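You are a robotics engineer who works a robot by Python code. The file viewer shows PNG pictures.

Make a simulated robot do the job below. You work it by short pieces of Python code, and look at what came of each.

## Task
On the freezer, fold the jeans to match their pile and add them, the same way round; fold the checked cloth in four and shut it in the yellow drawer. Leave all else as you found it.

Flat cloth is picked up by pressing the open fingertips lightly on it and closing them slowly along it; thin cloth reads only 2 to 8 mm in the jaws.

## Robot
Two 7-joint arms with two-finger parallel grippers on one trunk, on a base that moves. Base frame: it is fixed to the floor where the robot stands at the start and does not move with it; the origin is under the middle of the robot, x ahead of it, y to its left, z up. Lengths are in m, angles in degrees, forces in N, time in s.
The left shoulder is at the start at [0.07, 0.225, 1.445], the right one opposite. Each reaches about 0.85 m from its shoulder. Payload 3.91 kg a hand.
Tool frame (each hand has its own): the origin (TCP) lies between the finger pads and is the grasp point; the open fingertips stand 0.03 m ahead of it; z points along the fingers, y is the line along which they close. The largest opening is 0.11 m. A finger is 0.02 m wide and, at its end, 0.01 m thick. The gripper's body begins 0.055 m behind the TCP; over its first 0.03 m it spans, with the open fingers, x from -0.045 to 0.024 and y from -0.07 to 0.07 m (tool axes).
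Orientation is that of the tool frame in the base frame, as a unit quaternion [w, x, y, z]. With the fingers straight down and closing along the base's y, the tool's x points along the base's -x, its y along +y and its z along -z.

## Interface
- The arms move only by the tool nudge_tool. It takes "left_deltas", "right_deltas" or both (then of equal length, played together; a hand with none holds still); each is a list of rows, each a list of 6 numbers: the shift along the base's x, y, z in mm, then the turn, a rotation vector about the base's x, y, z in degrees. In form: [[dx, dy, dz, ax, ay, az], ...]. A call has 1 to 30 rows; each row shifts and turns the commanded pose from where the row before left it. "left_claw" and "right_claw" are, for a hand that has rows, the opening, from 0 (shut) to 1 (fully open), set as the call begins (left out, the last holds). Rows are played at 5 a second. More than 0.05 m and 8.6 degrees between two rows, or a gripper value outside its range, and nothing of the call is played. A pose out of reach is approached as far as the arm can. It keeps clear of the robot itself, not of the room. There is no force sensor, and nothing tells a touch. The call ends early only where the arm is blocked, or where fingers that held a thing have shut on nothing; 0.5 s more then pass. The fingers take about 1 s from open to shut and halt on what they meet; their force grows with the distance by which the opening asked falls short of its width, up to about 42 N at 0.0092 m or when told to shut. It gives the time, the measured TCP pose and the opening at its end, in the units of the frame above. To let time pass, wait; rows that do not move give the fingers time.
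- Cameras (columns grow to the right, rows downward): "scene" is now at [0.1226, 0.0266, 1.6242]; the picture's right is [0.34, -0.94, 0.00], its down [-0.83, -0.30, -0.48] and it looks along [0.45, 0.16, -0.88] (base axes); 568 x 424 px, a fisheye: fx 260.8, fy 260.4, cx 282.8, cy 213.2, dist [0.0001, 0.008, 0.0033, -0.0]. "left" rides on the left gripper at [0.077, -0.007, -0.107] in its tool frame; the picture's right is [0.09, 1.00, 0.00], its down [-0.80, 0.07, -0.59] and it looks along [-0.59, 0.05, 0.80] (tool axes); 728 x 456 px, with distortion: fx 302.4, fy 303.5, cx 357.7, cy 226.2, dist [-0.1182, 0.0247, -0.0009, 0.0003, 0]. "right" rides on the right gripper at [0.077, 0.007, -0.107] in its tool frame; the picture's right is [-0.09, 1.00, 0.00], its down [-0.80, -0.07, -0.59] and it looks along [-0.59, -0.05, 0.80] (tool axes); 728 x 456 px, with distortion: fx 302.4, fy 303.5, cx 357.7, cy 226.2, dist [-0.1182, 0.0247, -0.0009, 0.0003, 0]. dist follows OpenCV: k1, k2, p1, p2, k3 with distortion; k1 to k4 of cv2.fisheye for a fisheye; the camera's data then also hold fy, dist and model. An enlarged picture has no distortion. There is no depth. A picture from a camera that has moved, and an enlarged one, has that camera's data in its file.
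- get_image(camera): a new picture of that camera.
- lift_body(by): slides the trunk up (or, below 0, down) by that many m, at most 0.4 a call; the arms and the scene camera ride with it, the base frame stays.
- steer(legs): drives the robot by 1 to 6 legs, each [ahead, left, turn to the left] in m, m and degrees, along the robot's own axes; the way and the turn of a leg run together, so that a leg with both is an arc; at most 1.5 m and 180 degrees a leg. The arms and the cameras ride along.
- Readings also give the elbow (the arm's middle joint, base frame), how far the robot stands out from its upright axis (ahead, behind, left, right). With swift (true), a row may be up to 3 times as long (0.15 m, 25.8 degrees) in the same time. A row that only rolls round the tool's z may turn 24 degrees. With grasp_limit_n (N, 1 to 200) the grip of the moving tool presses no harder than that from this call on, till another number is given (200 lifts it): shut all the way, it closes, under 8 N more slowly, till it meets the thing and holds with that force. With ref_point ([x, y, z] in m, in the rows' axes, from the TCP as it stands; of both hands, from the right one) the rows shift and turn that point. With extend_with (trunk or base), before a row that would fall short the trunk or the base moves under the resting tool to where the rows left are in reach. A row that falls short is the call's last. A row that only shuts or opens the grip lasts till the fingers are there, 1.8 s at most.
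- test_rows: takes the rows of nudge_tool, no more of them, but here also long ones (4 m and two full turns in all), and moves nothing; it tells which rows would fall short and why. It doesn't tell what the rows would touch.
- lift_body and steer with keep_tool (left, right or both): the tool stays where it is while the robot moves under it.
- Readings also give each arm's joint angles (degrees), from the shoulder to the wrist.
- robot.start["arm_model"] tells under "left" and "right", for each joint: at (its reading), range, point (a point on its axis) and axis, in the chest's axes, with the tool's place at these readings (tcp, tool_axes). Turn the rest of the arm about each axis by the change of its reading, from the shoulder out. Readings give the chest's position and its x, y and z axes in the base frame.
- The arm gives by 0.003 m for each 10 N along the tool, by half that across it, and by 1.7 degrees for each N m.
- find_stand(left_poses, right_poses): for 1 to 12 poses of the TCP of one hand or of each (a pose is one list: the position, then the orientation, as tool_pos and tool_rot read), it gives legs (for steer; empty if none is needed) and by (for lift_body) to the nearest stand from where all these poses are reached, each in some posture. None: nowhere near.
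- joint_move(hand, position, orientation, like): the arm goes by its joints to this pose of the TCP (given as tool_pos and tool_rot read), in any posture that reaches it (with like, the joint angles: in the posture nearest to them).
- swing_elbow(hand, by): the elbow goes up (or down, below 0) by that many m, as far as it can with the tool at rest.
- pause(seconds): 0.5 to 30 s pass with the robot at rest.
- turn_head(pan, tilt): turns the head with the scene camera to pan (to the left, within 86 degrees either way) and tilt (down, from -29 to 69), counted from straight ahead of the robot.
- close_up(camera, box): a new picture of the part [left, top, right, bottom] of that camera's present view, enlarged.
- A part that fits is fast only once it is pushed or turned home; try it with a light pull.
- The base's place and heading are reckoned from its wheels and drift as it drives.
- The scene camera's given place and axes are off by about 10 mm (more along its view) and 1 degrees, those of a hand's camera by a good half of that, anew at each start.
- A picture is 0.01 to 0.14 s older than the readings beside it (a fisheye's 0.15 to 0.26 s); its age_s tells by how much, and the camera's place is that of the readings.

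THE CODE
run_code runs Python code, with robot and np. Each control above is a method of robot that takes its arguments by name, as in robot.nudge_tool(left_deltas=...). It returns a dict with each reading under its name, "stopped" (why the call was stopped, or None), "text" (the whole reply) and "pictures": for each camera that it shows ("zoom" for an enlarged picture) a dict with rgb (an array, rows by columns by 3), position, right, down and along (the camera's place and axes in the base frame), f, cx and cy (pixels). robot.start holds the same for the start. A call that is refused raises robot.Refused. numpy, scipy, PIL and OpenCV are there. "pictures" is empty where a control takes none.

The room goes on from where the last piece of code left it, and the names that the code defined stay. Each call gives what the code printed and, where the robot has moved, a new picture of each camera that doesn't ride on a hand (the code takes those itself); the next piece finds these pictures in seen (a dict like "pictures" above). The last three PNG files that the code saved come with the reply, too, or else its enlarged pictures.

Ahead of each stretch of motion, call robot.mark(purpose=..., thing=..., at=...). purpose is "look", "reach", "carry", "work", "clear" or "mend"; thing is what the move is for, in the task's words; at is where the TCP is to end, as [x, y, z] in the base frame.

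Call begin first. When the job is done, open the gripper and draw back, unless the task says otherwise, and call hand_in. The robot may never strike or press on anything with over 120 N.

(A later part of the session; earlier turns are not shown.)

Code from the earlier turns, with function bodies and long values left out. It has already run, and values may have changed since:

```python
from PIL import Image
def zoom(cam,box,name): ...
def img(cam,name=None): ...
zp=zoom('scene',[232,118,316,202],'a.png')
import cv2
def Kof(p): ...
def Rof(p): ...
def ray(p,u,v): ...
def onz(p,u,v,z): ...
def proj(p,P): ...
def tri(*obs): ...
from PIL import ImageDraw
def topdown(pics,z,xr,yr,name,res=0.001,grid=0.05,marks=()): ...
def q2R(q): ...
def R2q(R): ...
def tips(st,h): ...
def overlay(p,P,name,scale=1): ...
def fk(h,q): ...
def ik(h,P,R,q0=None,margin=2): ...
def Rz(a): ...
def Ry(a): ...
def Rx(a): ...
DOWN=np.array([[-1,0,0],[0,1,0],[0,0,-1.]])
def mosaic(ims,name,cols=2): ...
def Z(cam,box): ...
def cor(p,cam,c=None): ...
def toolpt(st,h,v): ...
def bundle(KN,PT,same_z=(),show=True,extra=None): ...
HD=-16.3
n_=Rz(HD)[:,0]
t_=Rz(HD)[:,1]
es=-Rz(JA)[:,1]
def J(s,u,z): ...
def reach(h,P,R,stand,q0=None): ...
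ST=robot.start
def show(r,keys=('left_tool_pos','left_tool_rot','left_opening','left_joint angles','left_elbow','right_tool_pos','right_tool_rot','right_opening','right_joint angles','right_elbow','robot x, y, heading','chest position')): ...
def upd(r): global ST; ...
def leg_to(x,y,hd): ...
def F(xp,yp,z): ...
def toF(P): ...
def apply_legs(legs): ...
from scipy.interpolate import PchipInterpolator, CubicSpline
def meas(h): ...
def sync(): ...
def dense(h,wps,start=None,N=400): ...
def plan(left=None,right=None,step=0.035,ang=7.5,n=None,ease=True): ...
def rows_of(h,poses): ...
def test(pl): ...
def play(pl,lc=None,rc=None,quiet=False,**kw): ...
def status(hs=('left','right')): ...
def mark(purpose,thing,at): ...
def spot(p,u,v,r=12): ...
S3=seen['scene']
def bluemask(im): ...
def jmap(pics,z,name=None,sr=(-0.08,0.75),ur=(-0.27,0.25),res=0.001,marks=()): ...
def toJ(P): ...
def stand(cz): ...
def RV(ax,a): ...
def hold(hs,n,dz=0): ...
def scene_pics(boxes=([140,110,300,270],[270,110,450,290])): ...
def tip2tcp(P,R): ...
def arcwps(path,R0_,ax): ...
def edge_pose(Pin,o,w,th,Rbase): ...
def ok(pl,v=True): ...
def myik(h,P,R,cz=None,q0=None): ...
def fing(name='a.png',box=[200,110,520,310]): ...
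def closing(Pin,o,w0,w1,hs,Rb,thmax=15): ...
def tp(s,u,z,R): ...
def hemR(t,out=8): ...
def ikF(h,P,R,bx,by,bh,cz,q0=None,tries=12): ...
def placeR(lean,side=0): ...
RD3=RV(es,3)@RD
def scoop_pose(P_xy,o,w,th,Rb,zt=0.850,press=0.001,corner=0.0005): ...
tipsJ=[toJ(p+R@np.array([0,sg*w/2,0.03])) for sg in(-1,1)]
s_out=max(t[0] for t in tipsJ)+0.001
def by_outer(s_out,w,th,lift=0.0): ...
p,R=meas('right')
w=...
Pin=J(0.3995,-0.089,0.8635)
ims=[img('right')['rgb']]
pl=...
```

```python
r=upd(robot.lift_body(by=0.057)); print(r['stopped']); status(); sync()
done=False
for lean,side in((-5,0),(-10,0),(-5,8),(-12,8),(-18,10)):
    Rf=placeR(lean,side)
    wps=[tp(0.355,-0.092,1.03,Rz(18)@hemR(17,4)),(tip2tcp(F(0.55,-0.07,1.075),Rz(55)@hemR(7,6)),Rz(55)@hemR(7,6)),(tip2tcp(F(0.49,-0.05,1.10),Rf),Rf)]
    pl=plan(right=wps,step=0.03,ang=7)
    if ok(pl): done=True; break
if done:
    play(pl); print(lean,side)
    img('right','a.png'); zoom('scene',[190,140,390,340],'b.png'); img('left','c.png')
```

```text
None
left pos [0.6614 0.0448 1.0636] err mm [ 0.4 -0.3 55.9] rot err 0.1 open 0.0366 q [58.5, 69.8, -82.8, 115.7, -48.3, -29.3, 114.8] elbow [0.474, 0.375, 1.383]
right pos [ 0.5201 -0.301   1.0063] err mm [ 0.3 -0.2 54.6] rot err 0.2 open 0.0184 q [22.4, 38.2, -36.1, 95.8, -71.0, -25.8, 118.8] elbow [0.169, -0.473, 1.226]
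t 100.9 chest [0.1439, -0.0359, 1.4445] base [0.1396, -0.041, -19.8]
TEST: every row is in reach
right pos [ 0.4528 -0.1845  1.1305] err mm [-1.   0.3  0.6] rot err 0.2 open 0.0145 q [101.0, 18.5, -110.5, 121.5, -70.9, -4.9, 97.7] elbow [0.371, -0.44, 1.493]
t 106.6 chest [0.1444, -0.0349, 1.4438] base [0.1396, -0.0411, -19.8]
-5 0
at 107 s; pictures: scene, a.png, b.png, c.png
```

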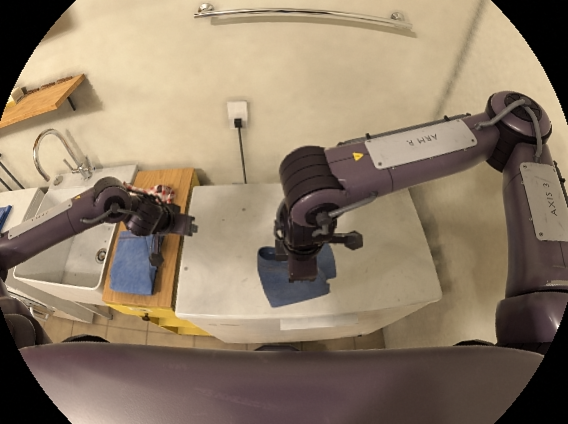

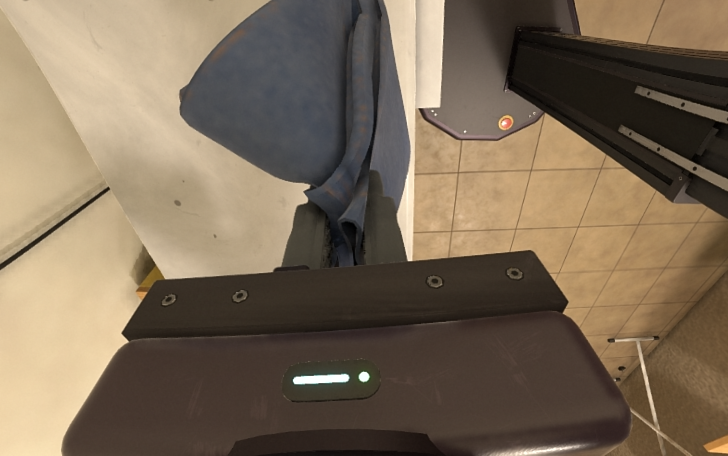

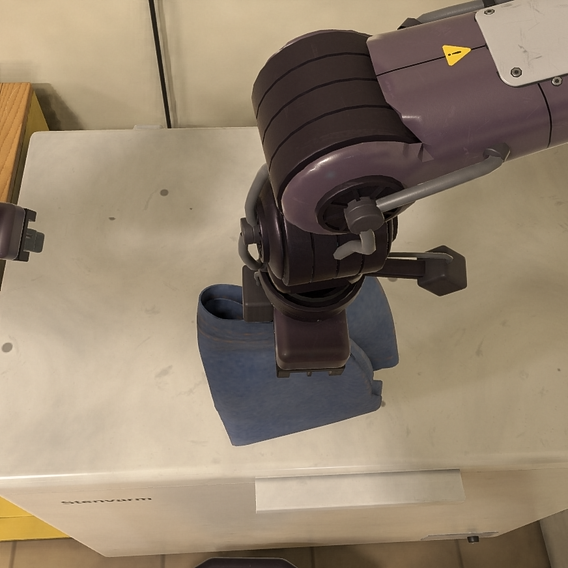

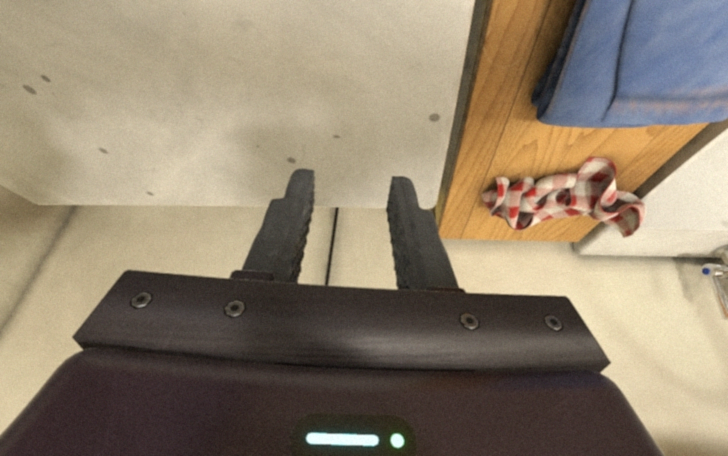

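```python
R11=img('right'); zr11=zoom('right',[230,60,480,290],'a.png'); zs11=zoom('scene',[245,215,355,325],'b.png')
r=upd(robot.pause(seconds=0.5)); print(ST['right_opening'])
c=cor(zs11,'scene')
```

```text
0.0145
at 108 s; pictures: scene, a.png, b.png
```

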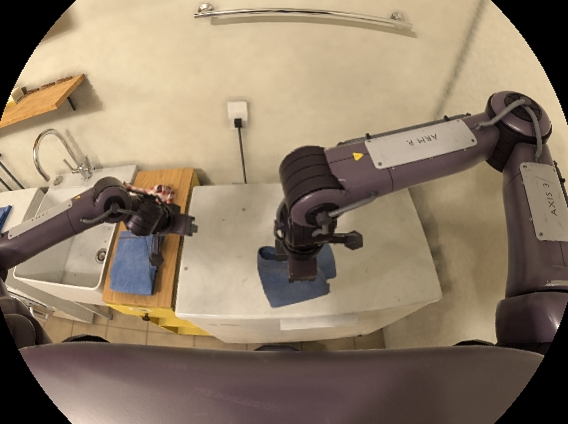

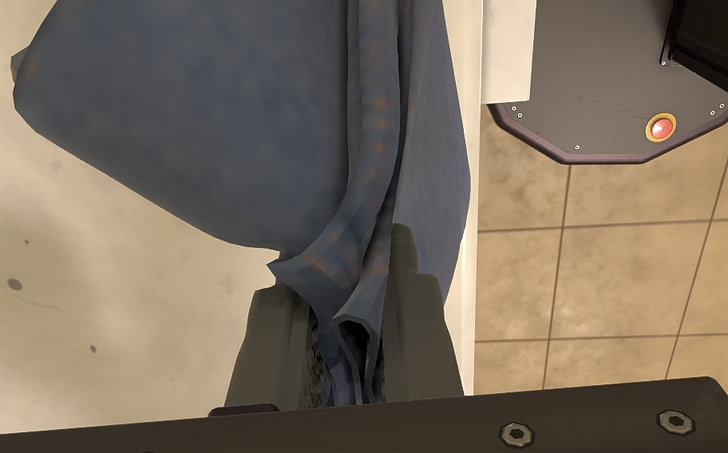

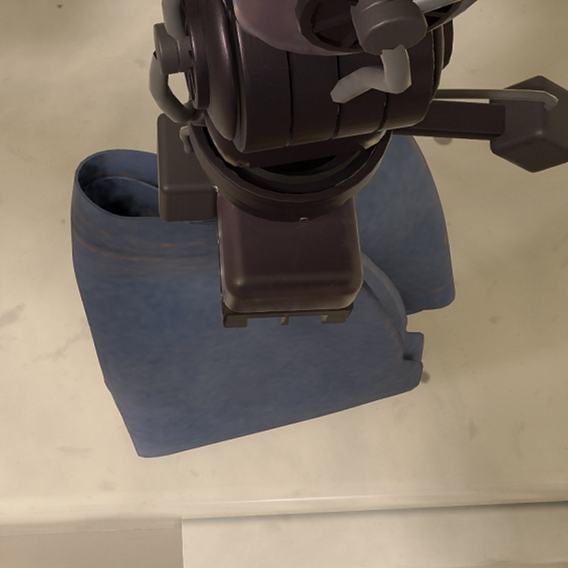

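```python
cs=cor(zs11,'scene'); cr=cor(zr11,'right')
P,e=tri((cs,145,456),(cr,468,190)); print(toF(P),P[2],e)
for z in (0.90,0.92,0.94,0.96): print(z,[toF(onz(cs,u,v,z)).round(3) for u,v in((145,456),(418,385),(452,302))])
P,e=tri((cs,405,140),(cr,15,80)); print('corner',toF(P),P[2],e)
p,R=meas('right'); print('tip',toF(p+0.03*R[:,2]),(p+0.03*R[:,2])[2])
```

```text
[0.44059483 0.00183402] 0.932 [0.0017, 0.0017]
0.9 [array([0.446, 0.001]), array([ 0.48 , -0.162]), array([ 0.529, -0.191])]
0.92 [array([0.442, 0.001]), array([ 0.474, -0.158]), array([ 0.522, -0.186])]
0.94 [array([0.437, 0.001]), array([ 0.469, -0.154]), array([ 0.515, -0.181])]
0.96 [array([0.433, 0.001]), array([ 0.463, -0.149]), array([ 0.509, -0.176])]
corner [ 0.51126409 -0.11513292] 1.1719 [0.0047, 0.0047]
tip [ 0.48905559 -0.05003032] 1.1006109277860114
at 108 s; pictures: none, as the robot has not moved
```

```python
def legs_to(*pts):
    save=ST['robot x, y, heading']; L=[]
    for xp,yp,hr in pts:
        c=F(xp,yp,0); L.append(leg_to(c[0],c[1],HD+hr)); ST['robot x, y, heading']=[c[0],c[1],HD+hr]
    ST['robot x, y, heading']=save; return L
lg=legs_to((0.135,0.35,-1),(0.16,0.52,0)); print(lg)
mark('carry','jeans',F(0.65,0.469,0.95))
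r=upd(robot.steer(legs=lg)); print(r['stopped']); sync(); status()
print(toF(np.array(ST['robot x, y, heading'][:2])))
R12=img('right','a.png'); zs12=zoom('scene',[190,160,390,360],'b.png'); L12=img('left','c.png')
```

```text
[[-0.024269446830808263, 0.3496114359967182, 2.5], [0.023515835512958282, 0.17021385072114295, 1.0]]
None
left pos [0.8181 0.5593 1.0635] err mm [0. 0. 0.] rot err 0.0 open 0.0366 q [58.6, 69.9, -82.7, 115.9, -48.5, -29.3, 115.0] elbow [0.614, 0.879, 1.383]
right pos [0.62   0.3201 1.131 ] err mm [0. 0. 0.] rot err 0.0 open 0.0143 q [101.0, 18.4, -110.4, 121.6, -71.0, -4.8, 97.9] elbow [0.55, 0.059, 1.493]
t 111.9 chest [0.3055, 0.4554, 1.4438] base [0.3002, 0.4569, -17.3]
[0.15989693 0.52279118]
at 114 s; pictures: scene, a.png, b.png, c.png
```

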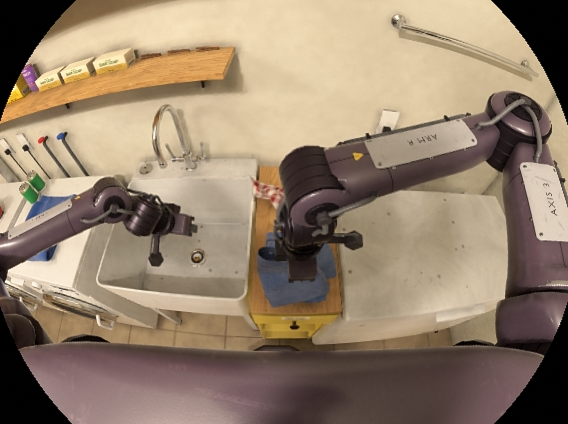

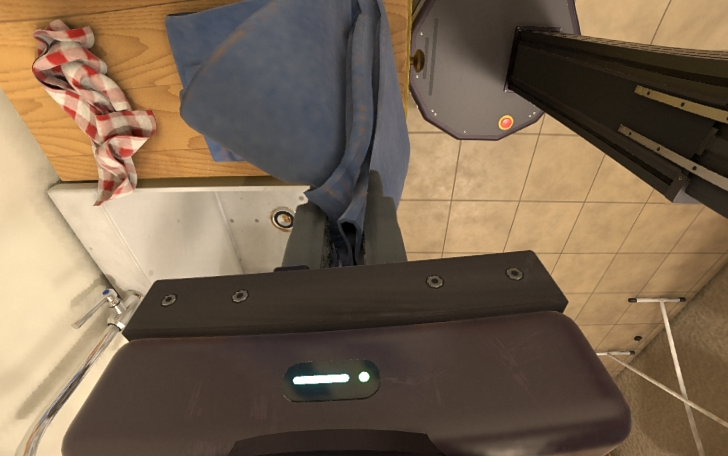

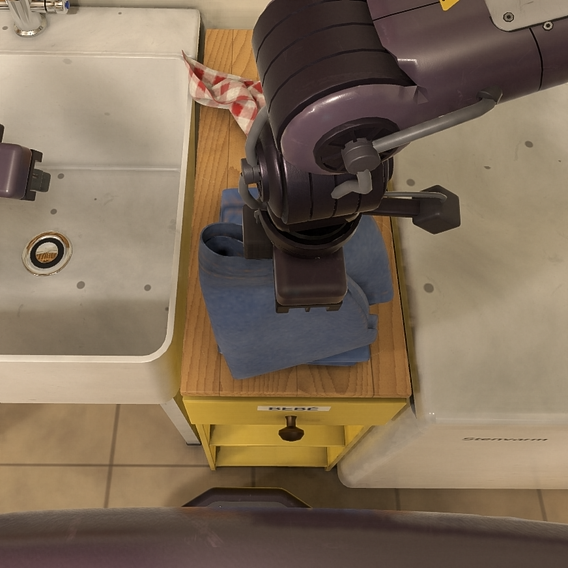

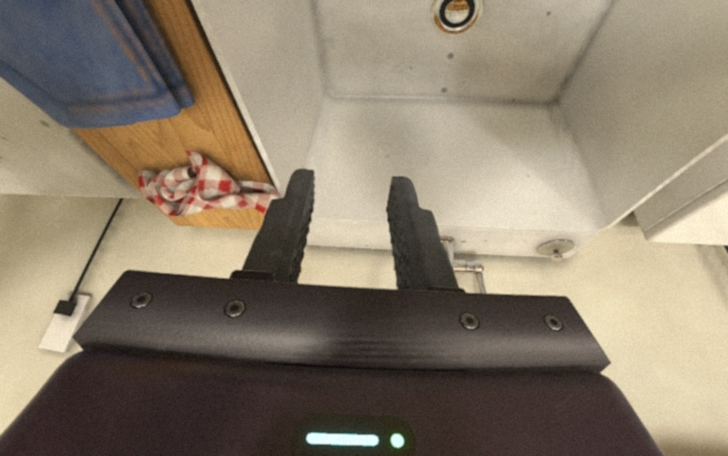

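```python
def fmap(pics,z,xr,yr,name=None,res=0.001,marks=(),grid=0.05):
    xs=np.arange(xr[1],xr[0],-res); ys=np.arange(yr[1],yr[0],-res); X,Y=np.meshgrid(xs,ys,indexing='ij')
    P=X.reshape(-1,1)*n_+Y.reshape(-1,1)*t_; P[:,2]=z; out=np.zeros(X.shape+(3,),np.uint8)
    for p in pics:
        uv=proj(p,P).reshape(X.shape+(2,)).astype(np.float32); h,w=p['rgb'].shape[:2]
        im=cv2.remap(np.ascontiguousarray(p['rgb']),uv[...,0],uv[...,1],cv2.INTER_CUBIC)
        okk=(uv[...,0]>=1)&(uv[...,0]<w-2)&(uv[...,1]>=1)&(uv[...,1]<h-2); out[okk]=im[okk]
    I=Image.fromarray(out); D=ImageDraw.Draw(I,'RGBA')
    if grid:
        for x in np.arange(np.ceil(xr[0]/grid)*grid,xr[1],grid): r=(xr[1]-x)/res; D.line([(0,r),(I.width,r)],fill=(0,255,255,70)); D.text((2,r-10),'%.2f'%x,fill=(0,0,255,255))
        for y in np.arange(np.ceil(yr[0]/grid)*grid,yr[1],grid): c=(yr[1]-y)/res; D.line([(c,0),(c,I.height)],fill=(0,255,255,70)); D.text((c+2,2),'%.2f'%y,fill=(0,0,255,255))
    for m in marks:
        r=(xr[1]-m[0])/res; c=(yr[1]-m[1])/res; D.ellipse([c-3,r-3,c+3,r+3],outline=(255,0,255,255))
    if name: I.save(name)
    return np.array(I)
a=dict(z=0.895,xr=(0.4,0.8),yr=(0.3,0.62),res=0.0008)
mosaic([fmap([cor(zp,'scene')],**a),fmap([cor(zs12,'scene')],**a),fmap([cor(R12,'right')],**a),fmap([cor(L12,'left')],**a)],'a.png',cols=4)
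cs=cor(zs12,'scene')
for z in(0.925,0.935): print([toF(onz(cs,u,v,z)).round(3) for u,v in((237,378),(376,341))])
p,R=meas('right'); print('tip',toF(p+0.03*R[:,2]),(p+0.03*R[:,2])[2])
```

```text
[array([0.458, 0.527]), array([0.498, 0.371])]
[array([0.455, 0.527]), array([0.495, 0.373])]
tip [0.50781575 0.48124565] 1.101110962827453
at 114 s; pictures: a.png
```

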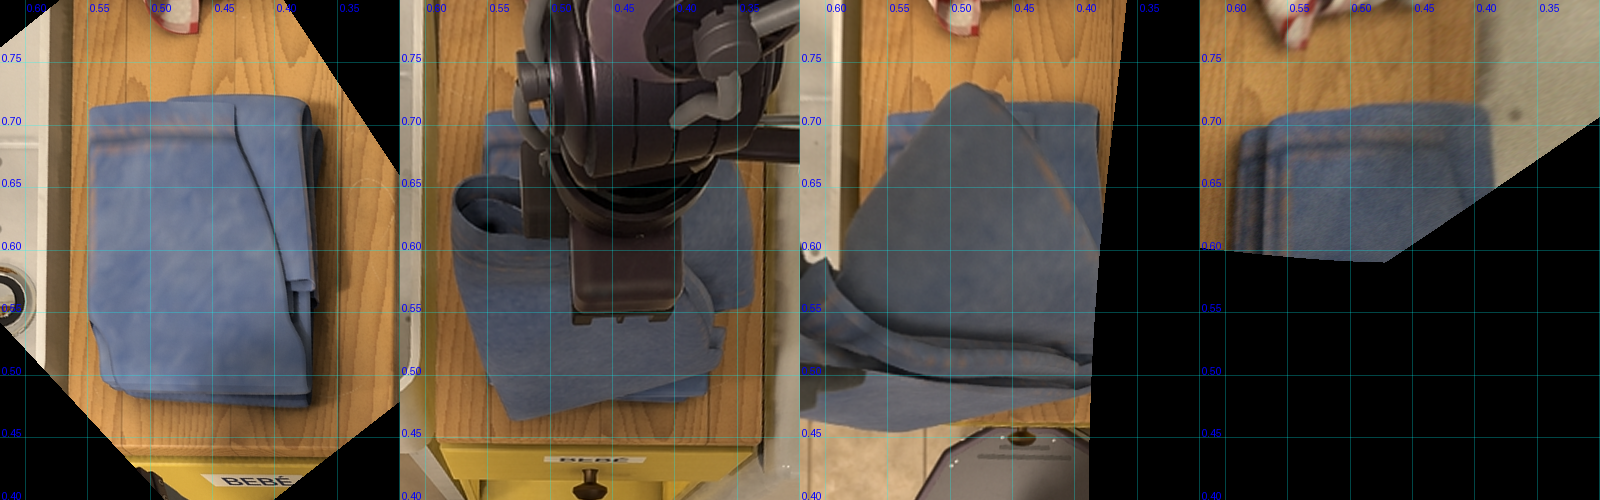

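```python
def fp(xp,yp,z,R): return (tip2tcp(F(xp,yp,z),R),R)
def pR(lean,yaw,side=0): return Rz(yaw)@placeR(lean,side)
w1=[fp(0.534,0.484,1.092,pR(-2,-10)),fp(0.539,0.484,1.066,pR(0,-12))]
w2=[fp(0.585,0.481,1.043,pR(8,-9)),fp(0.625,0.477,1.005,pR(15,-5)),fp(0.648,0.474,0.96,pR(20,-2)),fp(0.655,0.472,0.92,pR(23,0))]
ok(plan(right=w1+w2,step=0.02))
pl=plan(right=w1,step=0.014,ang=4)
if ok(pl):
    play(pl)
    zs13=Z('scene',[220,190,370,340]); Image.fromarray(zs13['rgb']).save('b.png'); R13=img('right','c.png')
    a=dict(z=0.897,xr=(0.4,0.8),yr=(0.3,0.62),res=0.0008)
    mosaic([fmap([cor(zs13,'scene')],**a),fmap([cor(R13,'right')],**a)],'a.png')
```

```text
TEST: right hand would fall short: row 14, 15 (row 14: joint 3 at its end (1 is at the shoulder); short by 0.006 m and 1.0 degrees; another posture of the arm reaches the last pose; with extend_with the robot looks for a place from which the rows are in reach)
TEST: every row is in reach
right pos [0.6524 0.3117 1.0963] err mm [-0.8 -1.6  0.3] rot err 0.2 open 0.0143 q [95.2, 17.9, -111.5, 109.3, -69.4, -2.0, 101.3] elbow [0.554, 0.06, 1.463]
t 115.5 chest [0.3047, 0.4536, 1.4439] base [0.3002, 0.4568, -17.3]
at 116 s; pictures: scene, b.png, c.png, a.png
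```

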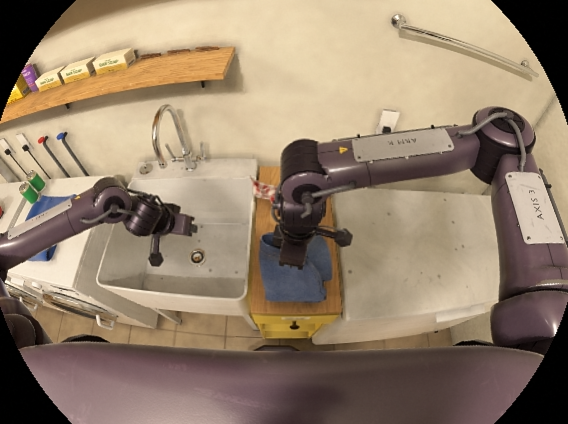

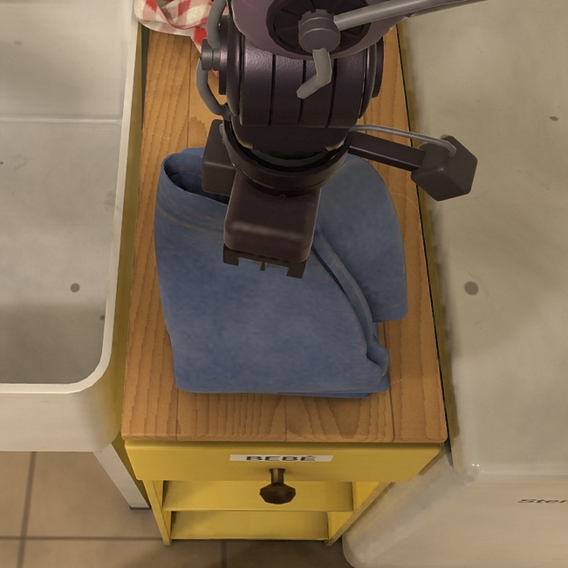

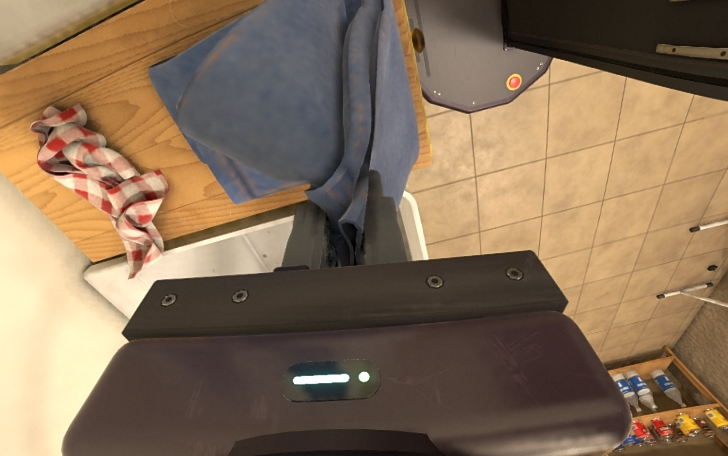

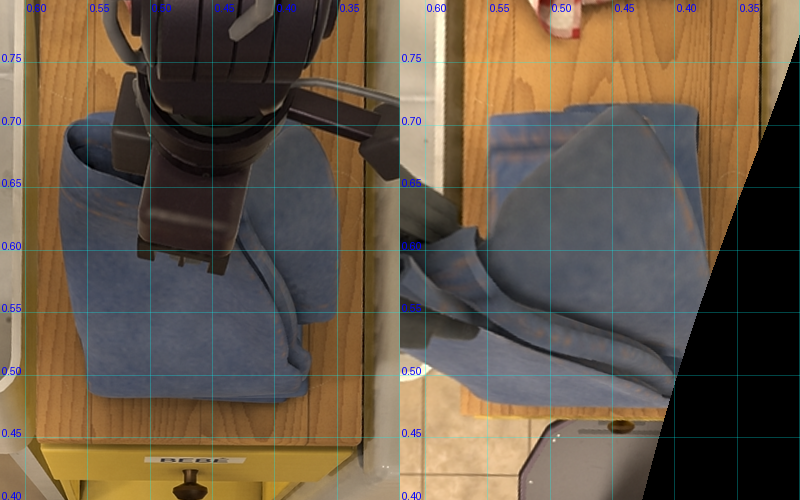

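```python
done=False
for le in (20,17,14,10):
    w2=[fp(0.586,0.481,1.044,pR(0.35*le,-9)),fp(0.627,0.477,1.006,pR(0.65*le,-5)),fp(0.651,0.474,0.961,pR(0.87*le,-2)),fp(0.657,0.472,0.921,pR(le,0))]
    pl=plan(right=w2,step=0.02,ang=5)
    if ok(pl): done=True; break
if done:
    play(pl); print(le)
    zs13=Z('scene',[220,190,370,340]); Image.fromarray(zs13['rgb']).save('b.png'); R13=img('right'); L13=img('left'); mosaic([R13['rgb'],L13['rgb']],'c.png')
    a=dict(z=0.912,xr=(0.4,0.8),yr=(0.3,0.62),res=0.0008)
    mosaic([fmap([cor(zs13,'scene')],**a),fmap([cor(R13,'right')],**a)],'a.png')
```

```text
TEST: every row is in reach
right pos [0.7764 0.2642 0.9517] err mm [ 3.5 -1.6  2.5] rot err 0.4 open 0.0143 q [72.2, -16.2, -145.7, 23.3, -61.9, 50.6, 51.4] elbow [0.581, 0.229, 1.341]
t 118.8 chest [0.3048, 0.4546, 1.4438] base [0.3002, 0.4568, -17.3]
20
at 119 s; pictures: scene, b.png, c.png, a.png
```

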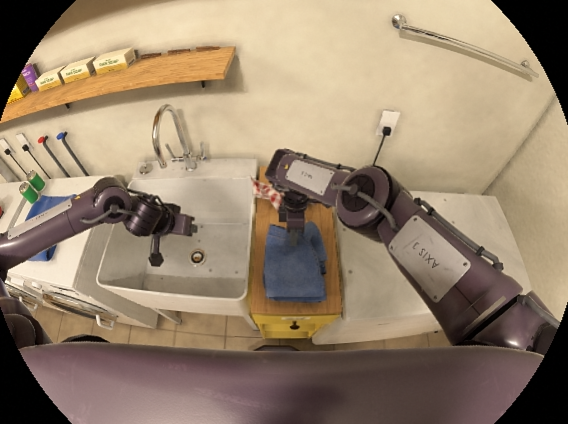

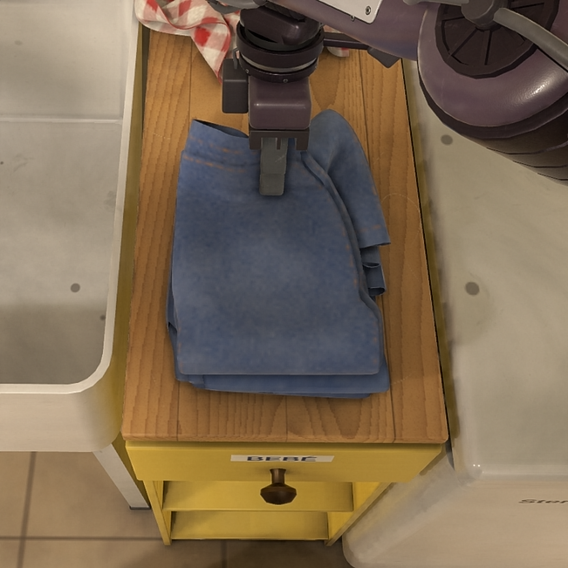

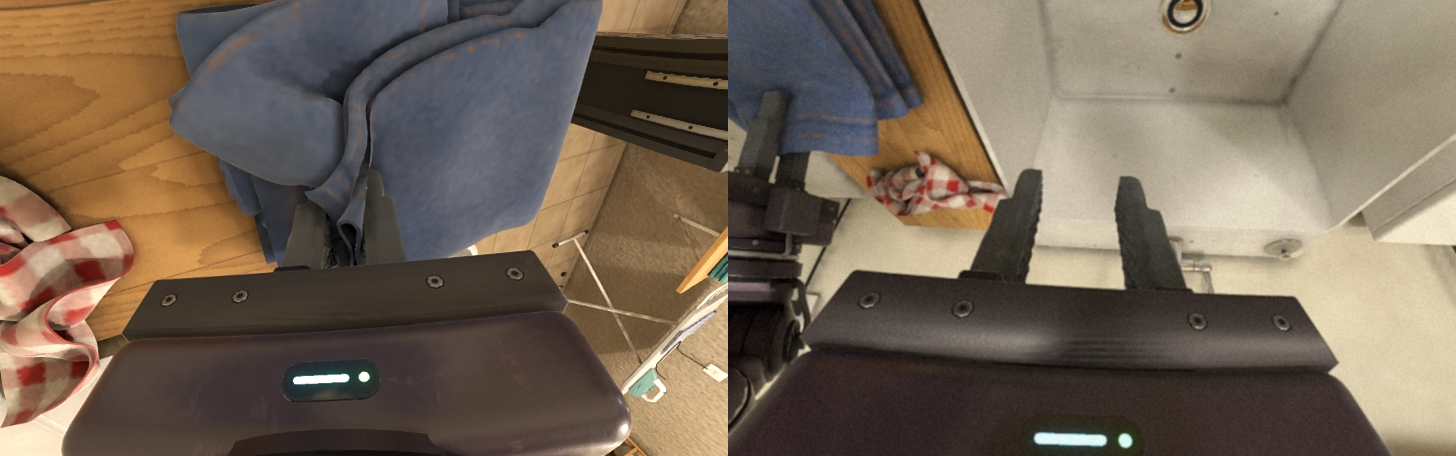

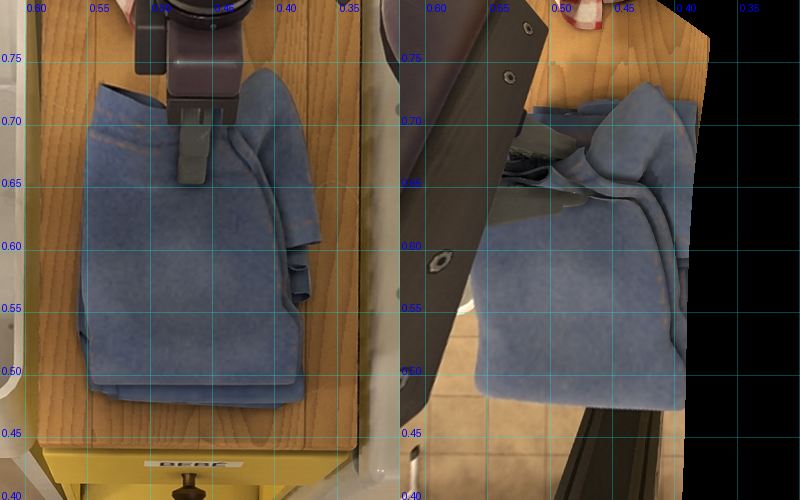

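```python
w3=[fp(0.660,0.472,0.924,pR(18.5,0)),fp(0.666,0.472,0.925,pR(16.5,0)),fp(0.673,0.472,0.925,pR(14,0)),fp(0.68,0.472,0.925,pR(11.5,0)),fp(0.687,0.472,0.925,pR(9,0)),fp(0.693,0.472,0.928,pR(7,0)),fp(0.697,0.472,0.945,pR(4,0)),fp(0.695,0.468,0.97,pR(0,0)),fp(0.69,0.455,0.99,pR(-4,-3))]
pl={'right':w3}
if ok(pl):
    mark('clear','jeans',w3[-1][0])
    play(pl,rc=1.0)
    zs13=Z('scene',[220,170,370,320]); Image.fromarray(zs13['rgb']).save('b.png'); R13=img('right'); L13=img('left'); mosaic([R13['rgb'],L13['rgb']],'c.png')
    a=dict(z=0.918,xr=(0.4,0.8),yr=(0.3,0.62),res=0.0008)
    mosaic([fmap([cor(zs13,'scene')],**a),fmap([cor(R13,'right')],**a)],'a.png')
```

```text
TEST: every row is in reach
right pos [0.7876 0.2431 1.02  ] err mm [-0.4 -0.6  0.1] rot err 0.4 open 0.1097 q [87.4, 11.8, -118.4, 74.4, -59.4, 1.0, 66.7] elbow [0.569, 0.087, 1.421]
t 121.2 chest [0.3054, 0.4538, 1.4436] base [0.3002, 0.4568, -17.3]
at 121 s; pictures: scene, b.png, c.png, a.png
```

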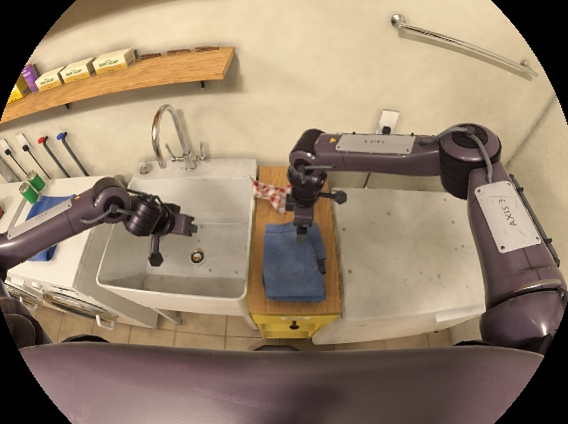

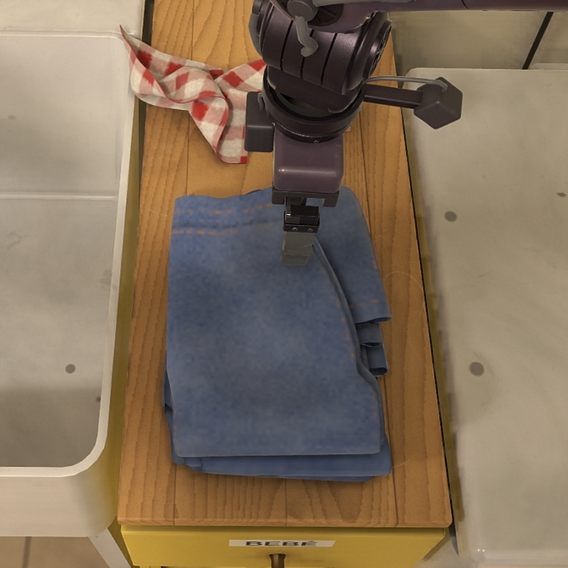

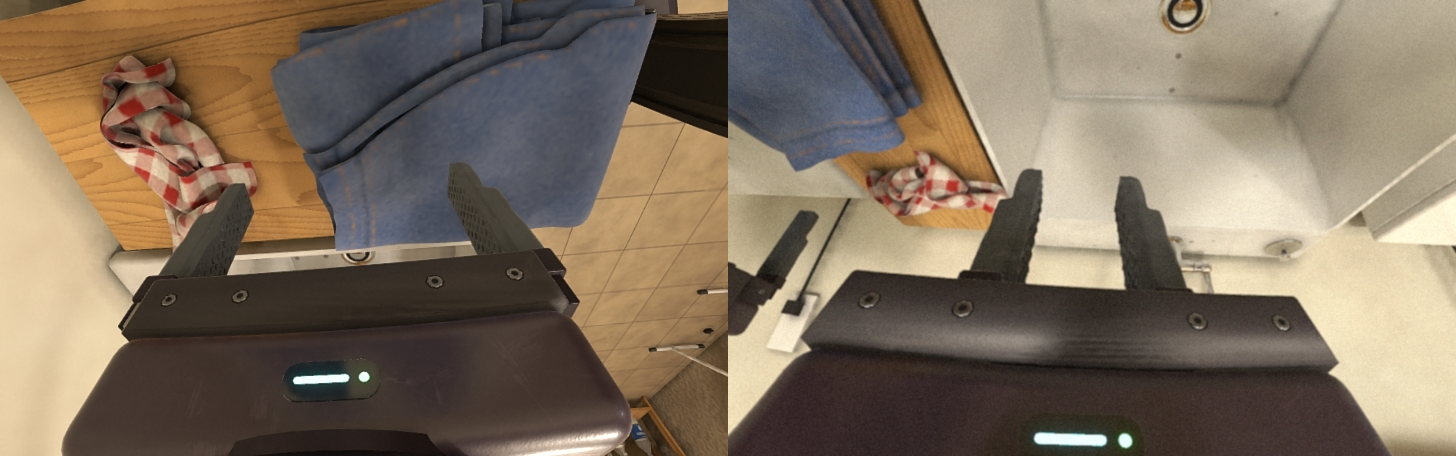

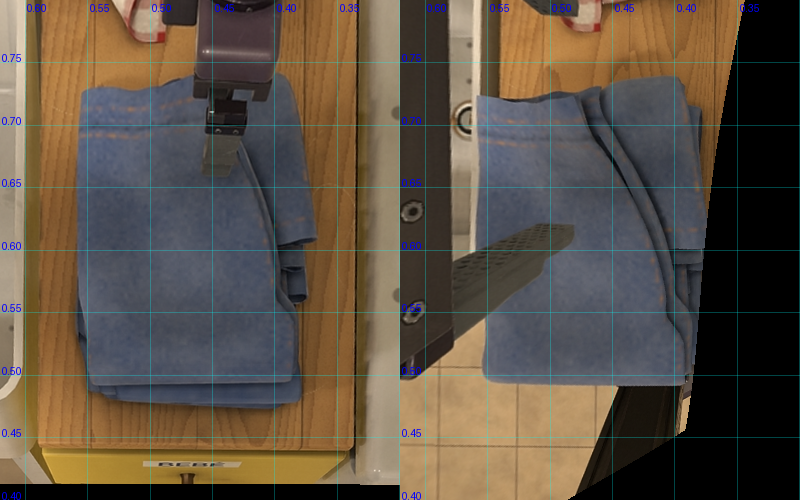

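```python
cR=Z('right',[60,30,300,270]); cL=Z('left',[125,135,305,245]); cS=Z('scene',[240,160,310,230])
Image.fromarray(cR['rgb']).save('a.png'); Image.fromarray(cL['rgb']).save('b.png'); Image.fromarray(cS['rgb']).save('c.png')
```

```text
at 121 s; pictures: a.png, b.png, c.png
```

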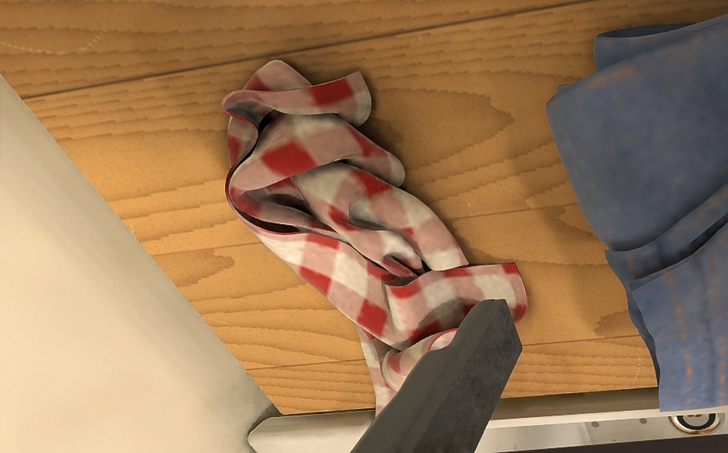

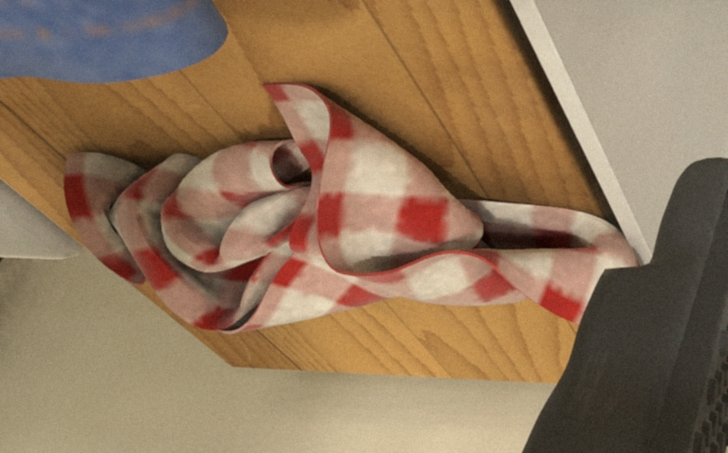

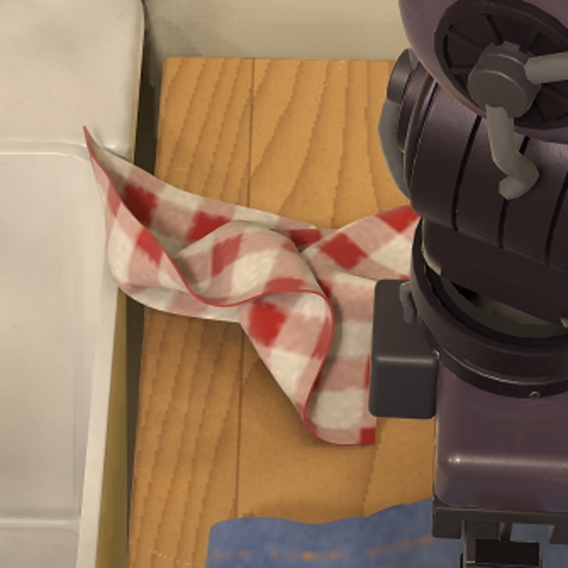

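```python
cSc=cor(cS,'scene'); cLc=cor(cL,'left'); cRc=cor(cR,'right'); R12c=cor(R12,'right')
def tF(*o):
    P,e=tri(*o); return np.r_[toF(P),P[2]].round(4),e
print('A',tF((cSc,87,128),(cLc,577,322)),tF((cSc,87,128),(R12c,93,205)))
print('B',tF((cSc,374,443),(cLc,264,85),(cRc,515,263)))
print('C',tF((cRc,360,72),(R12c,88,22)))
print('D',tF((cRc,280,62),(R12c,50,20)))
# hem A-B by epipolar matching of two hand-traced curves
def curve(pts,n=300):
    pts=np.array(pts,float); d=np.r_[0,np.cumsum(np.linalg.norm(np.diff(pts,axis=0),axis=1))]
    return CubicSpline(d,pts)(np.linspace(0,d[-1],n))
def match3d(p1,c1,p2,c2,n=120):
    a=curve(c1,n); b=curve(c2,n); ra=[ray(p1,*x) for x in a]; rb=[ray(p2,*x) for x in b]
    D=np.array([[abs((x[0]-y[0])@np.cross(x[1],y[1]))/np.linalg.norm(np.cross(x[1],y[1])) for y in rb] for x in ra])
    C=np.full((n,n),1e9); C[0,0]=0
    for i in range(n):
        for j in range(n):
            if i or j: C[i,j]=D[i,j]+min(C[i-1,j]+.002 if i else 1e9,C[i,j-1]+.002 if j else 1e9,C[i-1,j-1] if i and j else 1e9)
    i=j=n-1; path=[(i,j)]
    while i or j:
        k=np.argmin([C[i-1,j]+.002 if i else 1e9,C[i,j-1]+.002 if j else 1e9,C[i-1,j-1] if i and j else 1e9]); i,j=((i-1,j),(i,j-1),(i-1,j-1))[k]; path.append((i,j))
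    return np.array([tri((p1,*a[i]),(p2,*b[j]))[0] for i,j in path[::-1]])
E=match3d(cSc,[(87,128),(100,165),(125,205),(160,245),(195,292),(222,305),(260,297),(300,287),(326,303),(329,345),(312,390),(305,420),(320,439),(345,444),(374,443)],
 cLc,[(577,322),(545,305),(515,285),(480,257),(450,251),(415,260),(375,273),(340,272),(320,245),(322,180),(329,130),(326,102),(300,85),(264,85)])
Es=np.array([E[max(0,i-4):i+5].mean(0) for i in range(len(E))])[::8]
print(np.c_[Es@n_,Es@t_,Es[:,2]].round(3)); print(np.linalg.norm(np.diff(np.vstack([E[0],Es,E[-1]]),axis=0),axis=1).sum())
```

```text
A (array([0.9126, 0.604 , 0.9131]), [0.0258, 0.0258]) (array([0.9727, 0.6244, 0.8778]), [0.0018, 0.0018])
B (array([0.8102, 0.4868, 0.85  ]), [0.0016, 0.0006, 0.0012])
C (array([0.8478, 0.3766, 0.8535]), [0.002, 0.002])
D (array([0.8519, 0.3707, 0.8977]), [0.0008, 0.0008])
[[0.91  0.604 0.912]
 [0.905 0.602 0.909]
 [0.9   0.598 0.904]
 [0.898 0.592 0.898]
 [0.888 0.583 0.896]
 [0.875 0.576 0.896]
 [0.866 0.568 0.892]
 [0.861 0.557 0.889]
 [0.863 0.542 0.889]
 [0.868 0.527 0.891]
 [0.862 0.518 0.899]
 [0.854 0.51  0.902]
 [0.845 0.506 0.894]
 [0.836 0.508 0.885]
 [0.826 0.512 0.877]
 [0.817 0.517 0.869]
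 [0.813 0.512 0.856]
 [0.813 0.498 0.847]
 [0.814 0.486 0.846]]
0.23271627981367385
at 121 s; pictures: none, as the robot has not moved
```

```python
def pr(E,k=8):
    Es=np.array([E[max(0,i-3):i+4].mean(0) for i in range(len(E))])[::k]; print(np.c_[Es@n_,Es@t_,Es[:,2]].round(3))
E2=match3d(cRc,[(515,263),(470,265),(430,272),(400,284),(384,290),(388,315),(392,340)],cLc,[(264,85),(280,112),(298,148),(311,172),(310,195),(305,235)],n=60); pr(E2,6)
def crop(p,box,s=4):
    return np.array(Image.fromarray(p['rgb']).crop(box).resize(((box[2]-box[0])*s,(box[3]-box[1])*s),Image.BICUBIC))
mosaic([crop(R12,(10,0,190,220)),crop(L12,(120,130,300,250))],'a.png')
zc0=Z('scene',[245,170,285,210]); Image.fromarray(zc0['rgb']).save('b.png')
```

```text
[[0.812 0.487 0.85 ]
 [0.817 0.487 0.85 ]
 [0.824 0.486 0.851]
 [0.832 0.485 0.852]
 [0.839 0.484 0.853]
 [0.847 0.483 0.854]
 [0.853 0.483 0.856]
 [0.858 0.482 0.861]
 [0.861 0.482 0.867]
 [0.864 0.481 0.874]
 [0.87  0.48  0.878]
 [0.871 0.483 0.883]
 [0.864 0.491 0.891]
 [0.859 0.497 0.897]]
at 121 s; pictures: a.png, b.png
```

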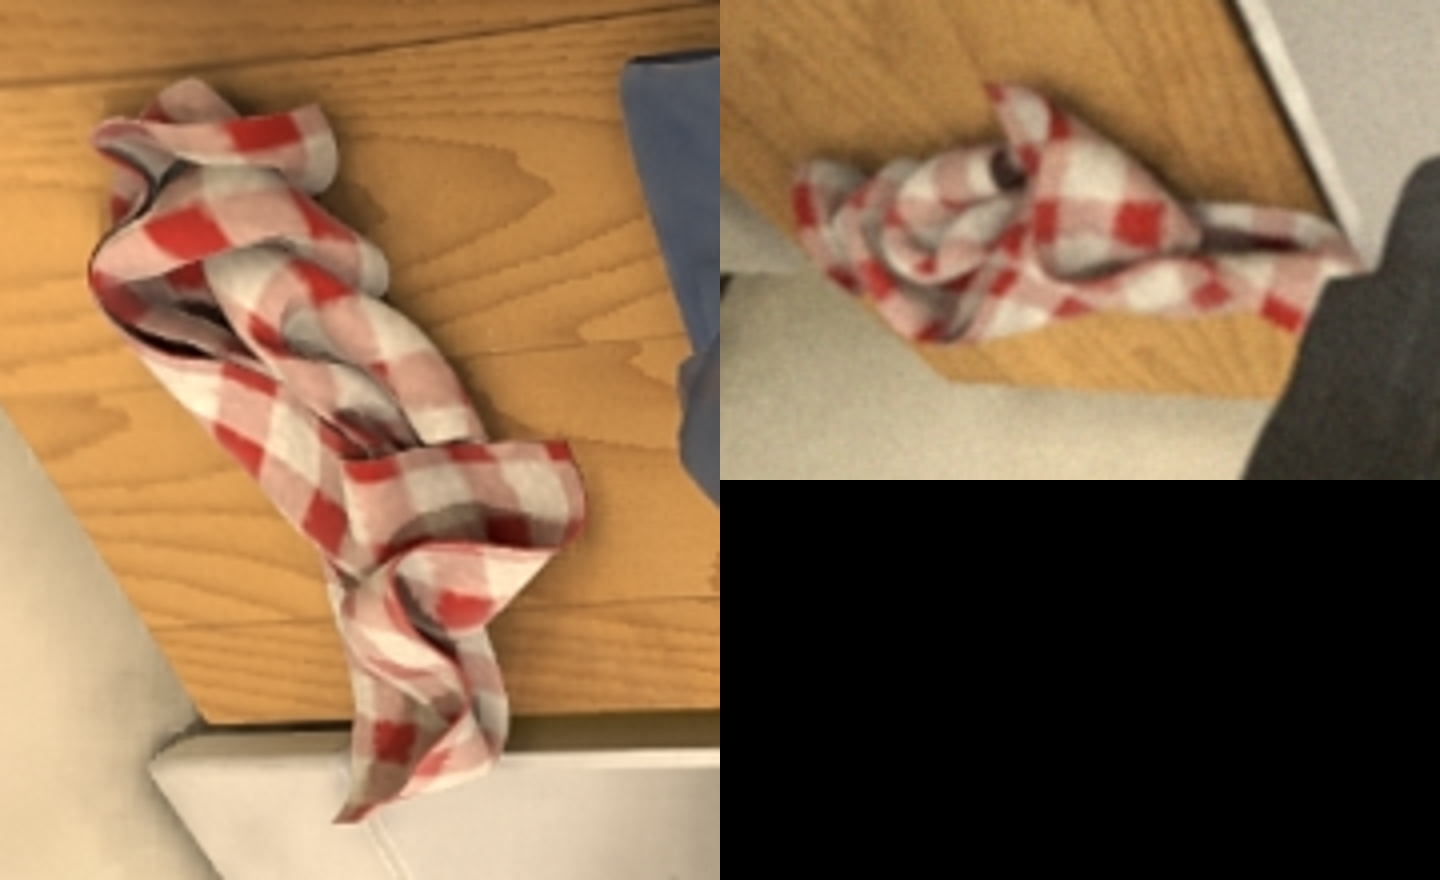

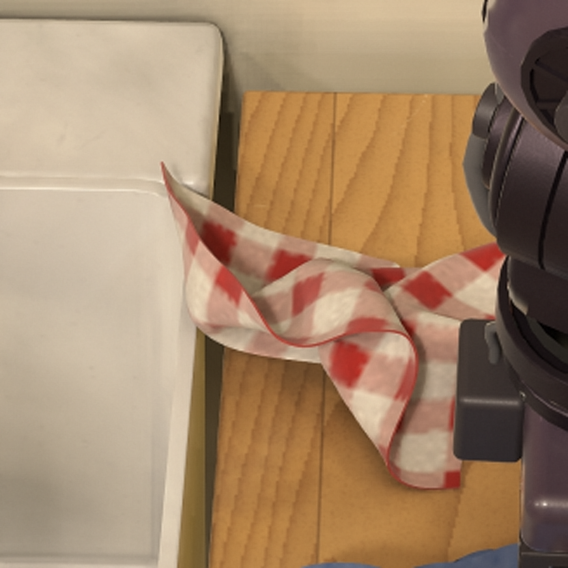

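```python
zt=Z('scene',[130,90,280,240]); Image.fromarray(zt['rgb']).save('a.png')
Image.fromarray(crop(S3,(10,110,190,260),4)).save('b.png')
fmap([cor(zt,'scene'),cor(cS,'scene')],0.87,(0.7,1.1),(0.3,1.0),'c.png',res=0.0008)
```

```text
at 121 s; pictures: a.png, b.png, c.png
```

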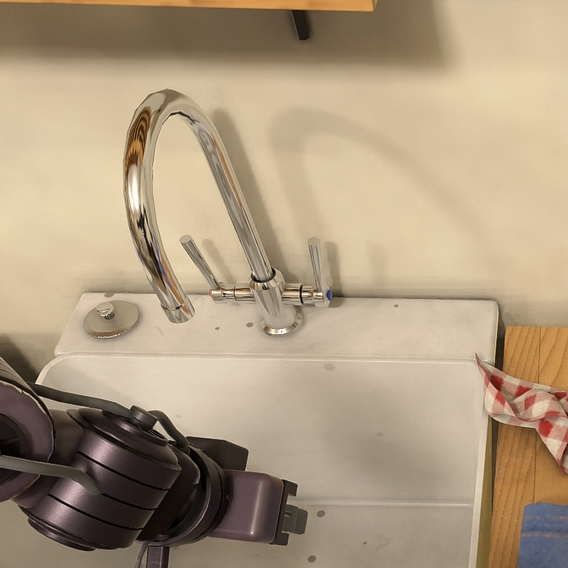

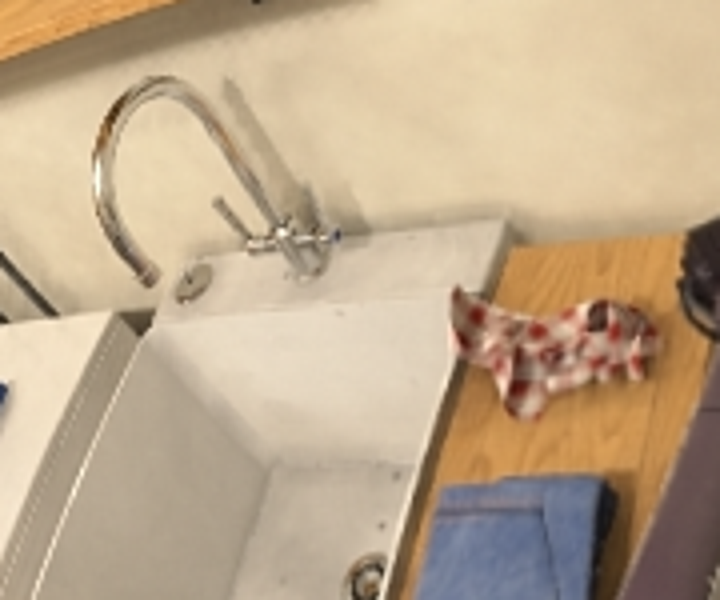

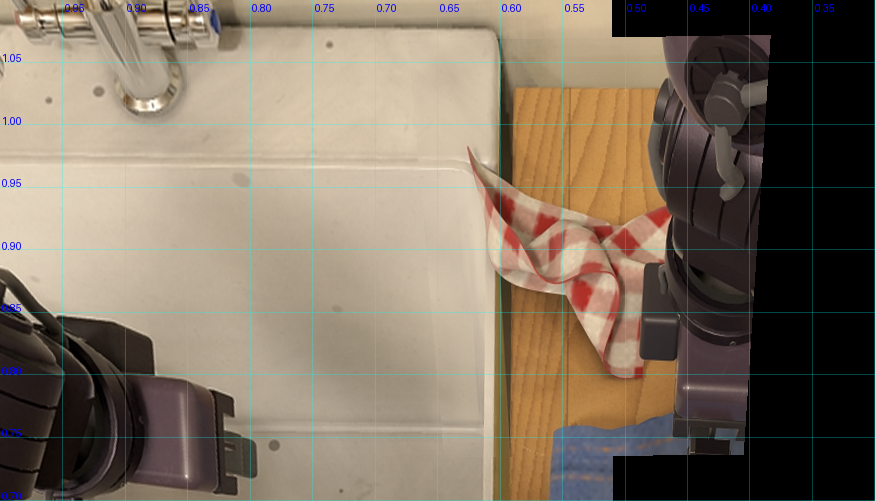

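```python
print('spout',tF((cor(zt,'scene'),180,316),(cor(S3,'scene'),47,179.5)))
print('rim corner',tF((cor(zt,'scene'),497,303),(R12c,48,190)))
mark('reach','checked cloth',F(0.828,0.505,0.885))
r=upd(robot.lift_body(by=-0.17,keep_tool='both')); print(r['stopped']); status(); sync()
def oR(tilt,head=0,yaw=0,side=0):   # fingers lean away from the robot by tilt, toward heading head; yaw about the tool's axis
    return Rz(HD+head)@Ry(-tilt)@Rx(side)@Rz(yaw)@DOWN
print(oR(30)[:,2]@n_)
preB=fp(0.822,0.505,0.93,oR(10,0)); gB=fp(0.828,0.505,0.853,oR(10,0))
preA=fp(0.86,0.69,0.985,oR(38,0)); gA=fp(0.955,0.612,0.885,oR(38,5))
ok(plan(right=[preB,gB],ang=8.3)); ok(plan(left=[preA],ang=8.3))
print(myik('right',*gB)); print(myik('left',*preA)); print(myik('left',*gA))
```

```text
spout (array([0.8369, 0.8777, 1.0806]), [0.0015, 0.0015])
rim corner (array([1.0867, 0.606 , 0.8528]), [0.0021, 0.0021])
None
left pos [0.8178 0.5583 1.0649] err mm [-0.3 -1.   1.4] rot err 0.1 open 0.0366 q [77.9, 72.0, -68.7, 125.9, -80.1, -13.3, 134.1] elbow [0.62, 0.882, 1.259]
right pos [0.7875 0.2426 1.0209] err mm [-0.5 -1.1  1. ] rot err 0.3 open 0.1097 q [104.1, 17.5, -107.8, 85.7, -75.8, 10.3, 70.2] elbow [0.549, 0.065, 1.34]
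t 124.3 chest [0.3044, 0.4534, 1.2746] base [0.3002, 0.4568, -17.3]
0.4999999999999999
TEST: every row is in reach
TEST: every row is in reach
(array([  79.8,  -20.6, -145. ,   15.1,  -51.9,   36.3,  147.2]), 0.9, 0.3, array([0.592, 0.248, 1.21 ]))
(array([ 78.1,  37.8, -81.8,  80.9, -57.2, -33. , 121.2]), 0.0, 0.0, array([0.717, 0.735, 1.227]))
(array([ 72.5,   0.9, -83.7,  23.3, -38.3, -25.4, 103.4]), 0.0, 0.0, array([0.703, 0.547, 1.188]))
at 124 s; pictures: scene
```

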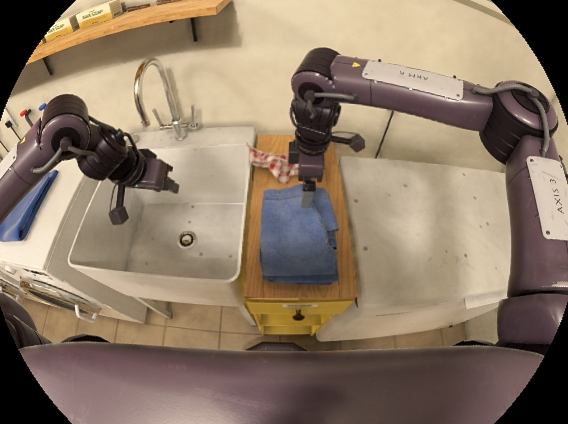

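```python
preB=fp(0.818,0.495,0.925,pR(-3,0)); preA=fp(0.86,0.70,0.965,oR(30,5))
r=upd(robot.lift_body(by=-0.075,keep_tool='both')); print(r['stopped']); status(); sync()
pl=plan(right=[fp(0.775,0.48,0.975,pR(-4,0)),preB],left=[fp(0.76,0.76,1.01,oR(28,-3)),preA],step=0.035)
if ok(pl):
    play(pl,lc=0.4,rc=0.035/0.11)
    R14=img('right'); L14=img('left'); mosaic([R14['rgb'],L14['rgb']],'a.png')
    r14=Z('right',[220,60,500,280]); l14=Z('left',[60,60,400,280]); mosaic([r14['rgb'],l14['rgb']],'b.png')
    s14=Z('scene',[220,100,330,210]); Image.fromarray(s14['rgb']).save('c.png')
```

```text
None
left pos [0.818  0.5583 1.0641] err mm [ 0.2  0.  -0.8] rot err 0.0 open 0.0366 q [108.5, 70.5, -87.1, 125.3, -83.9, -0.1, 138.9] elbow [0.622, 0.878, 1.237]
right pos [0.7879 0.2425 1.021 ] err mm [ 0.4 -0.1  0.1] rot err 0.1 open 0.1097 q [111.6, 17.5, -104.3, 85.0, -82.4, 17.1, 68.7] elbow [0.538, 0.068, 1.302]
t 126.3 chest [0.304, 0.4535, 1.1984] base [0.3002, 0.4568, -17.3]
TEST: every row is in reach
left pos [1.0061 0.4317 0.9905] err mm [-1.1 -1.7 -0.5] rot err 0.2 open 0.0444 q [102.0, 31.4, -104.5, 76.1, -65.0, -11.4, 139.9] elbow [0.724, 0.703, 1.25]
right pos [0.9214 0.2461 0.9543] err mm [-1.1  0.1 -0.7] rot err 0.2 open 0.035 q [101.7, -16.5, -141.3, 29.5, -65.1, 49.8, 52.8] elbow [0.596, 0.227, 1.242]
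t 129.3 chest [0.3054, 0.4528, 1.1996] base [0.3002, 0.4568, -17.3]
at 129 s; pictures: scene, a.png, b.png, c.png
```

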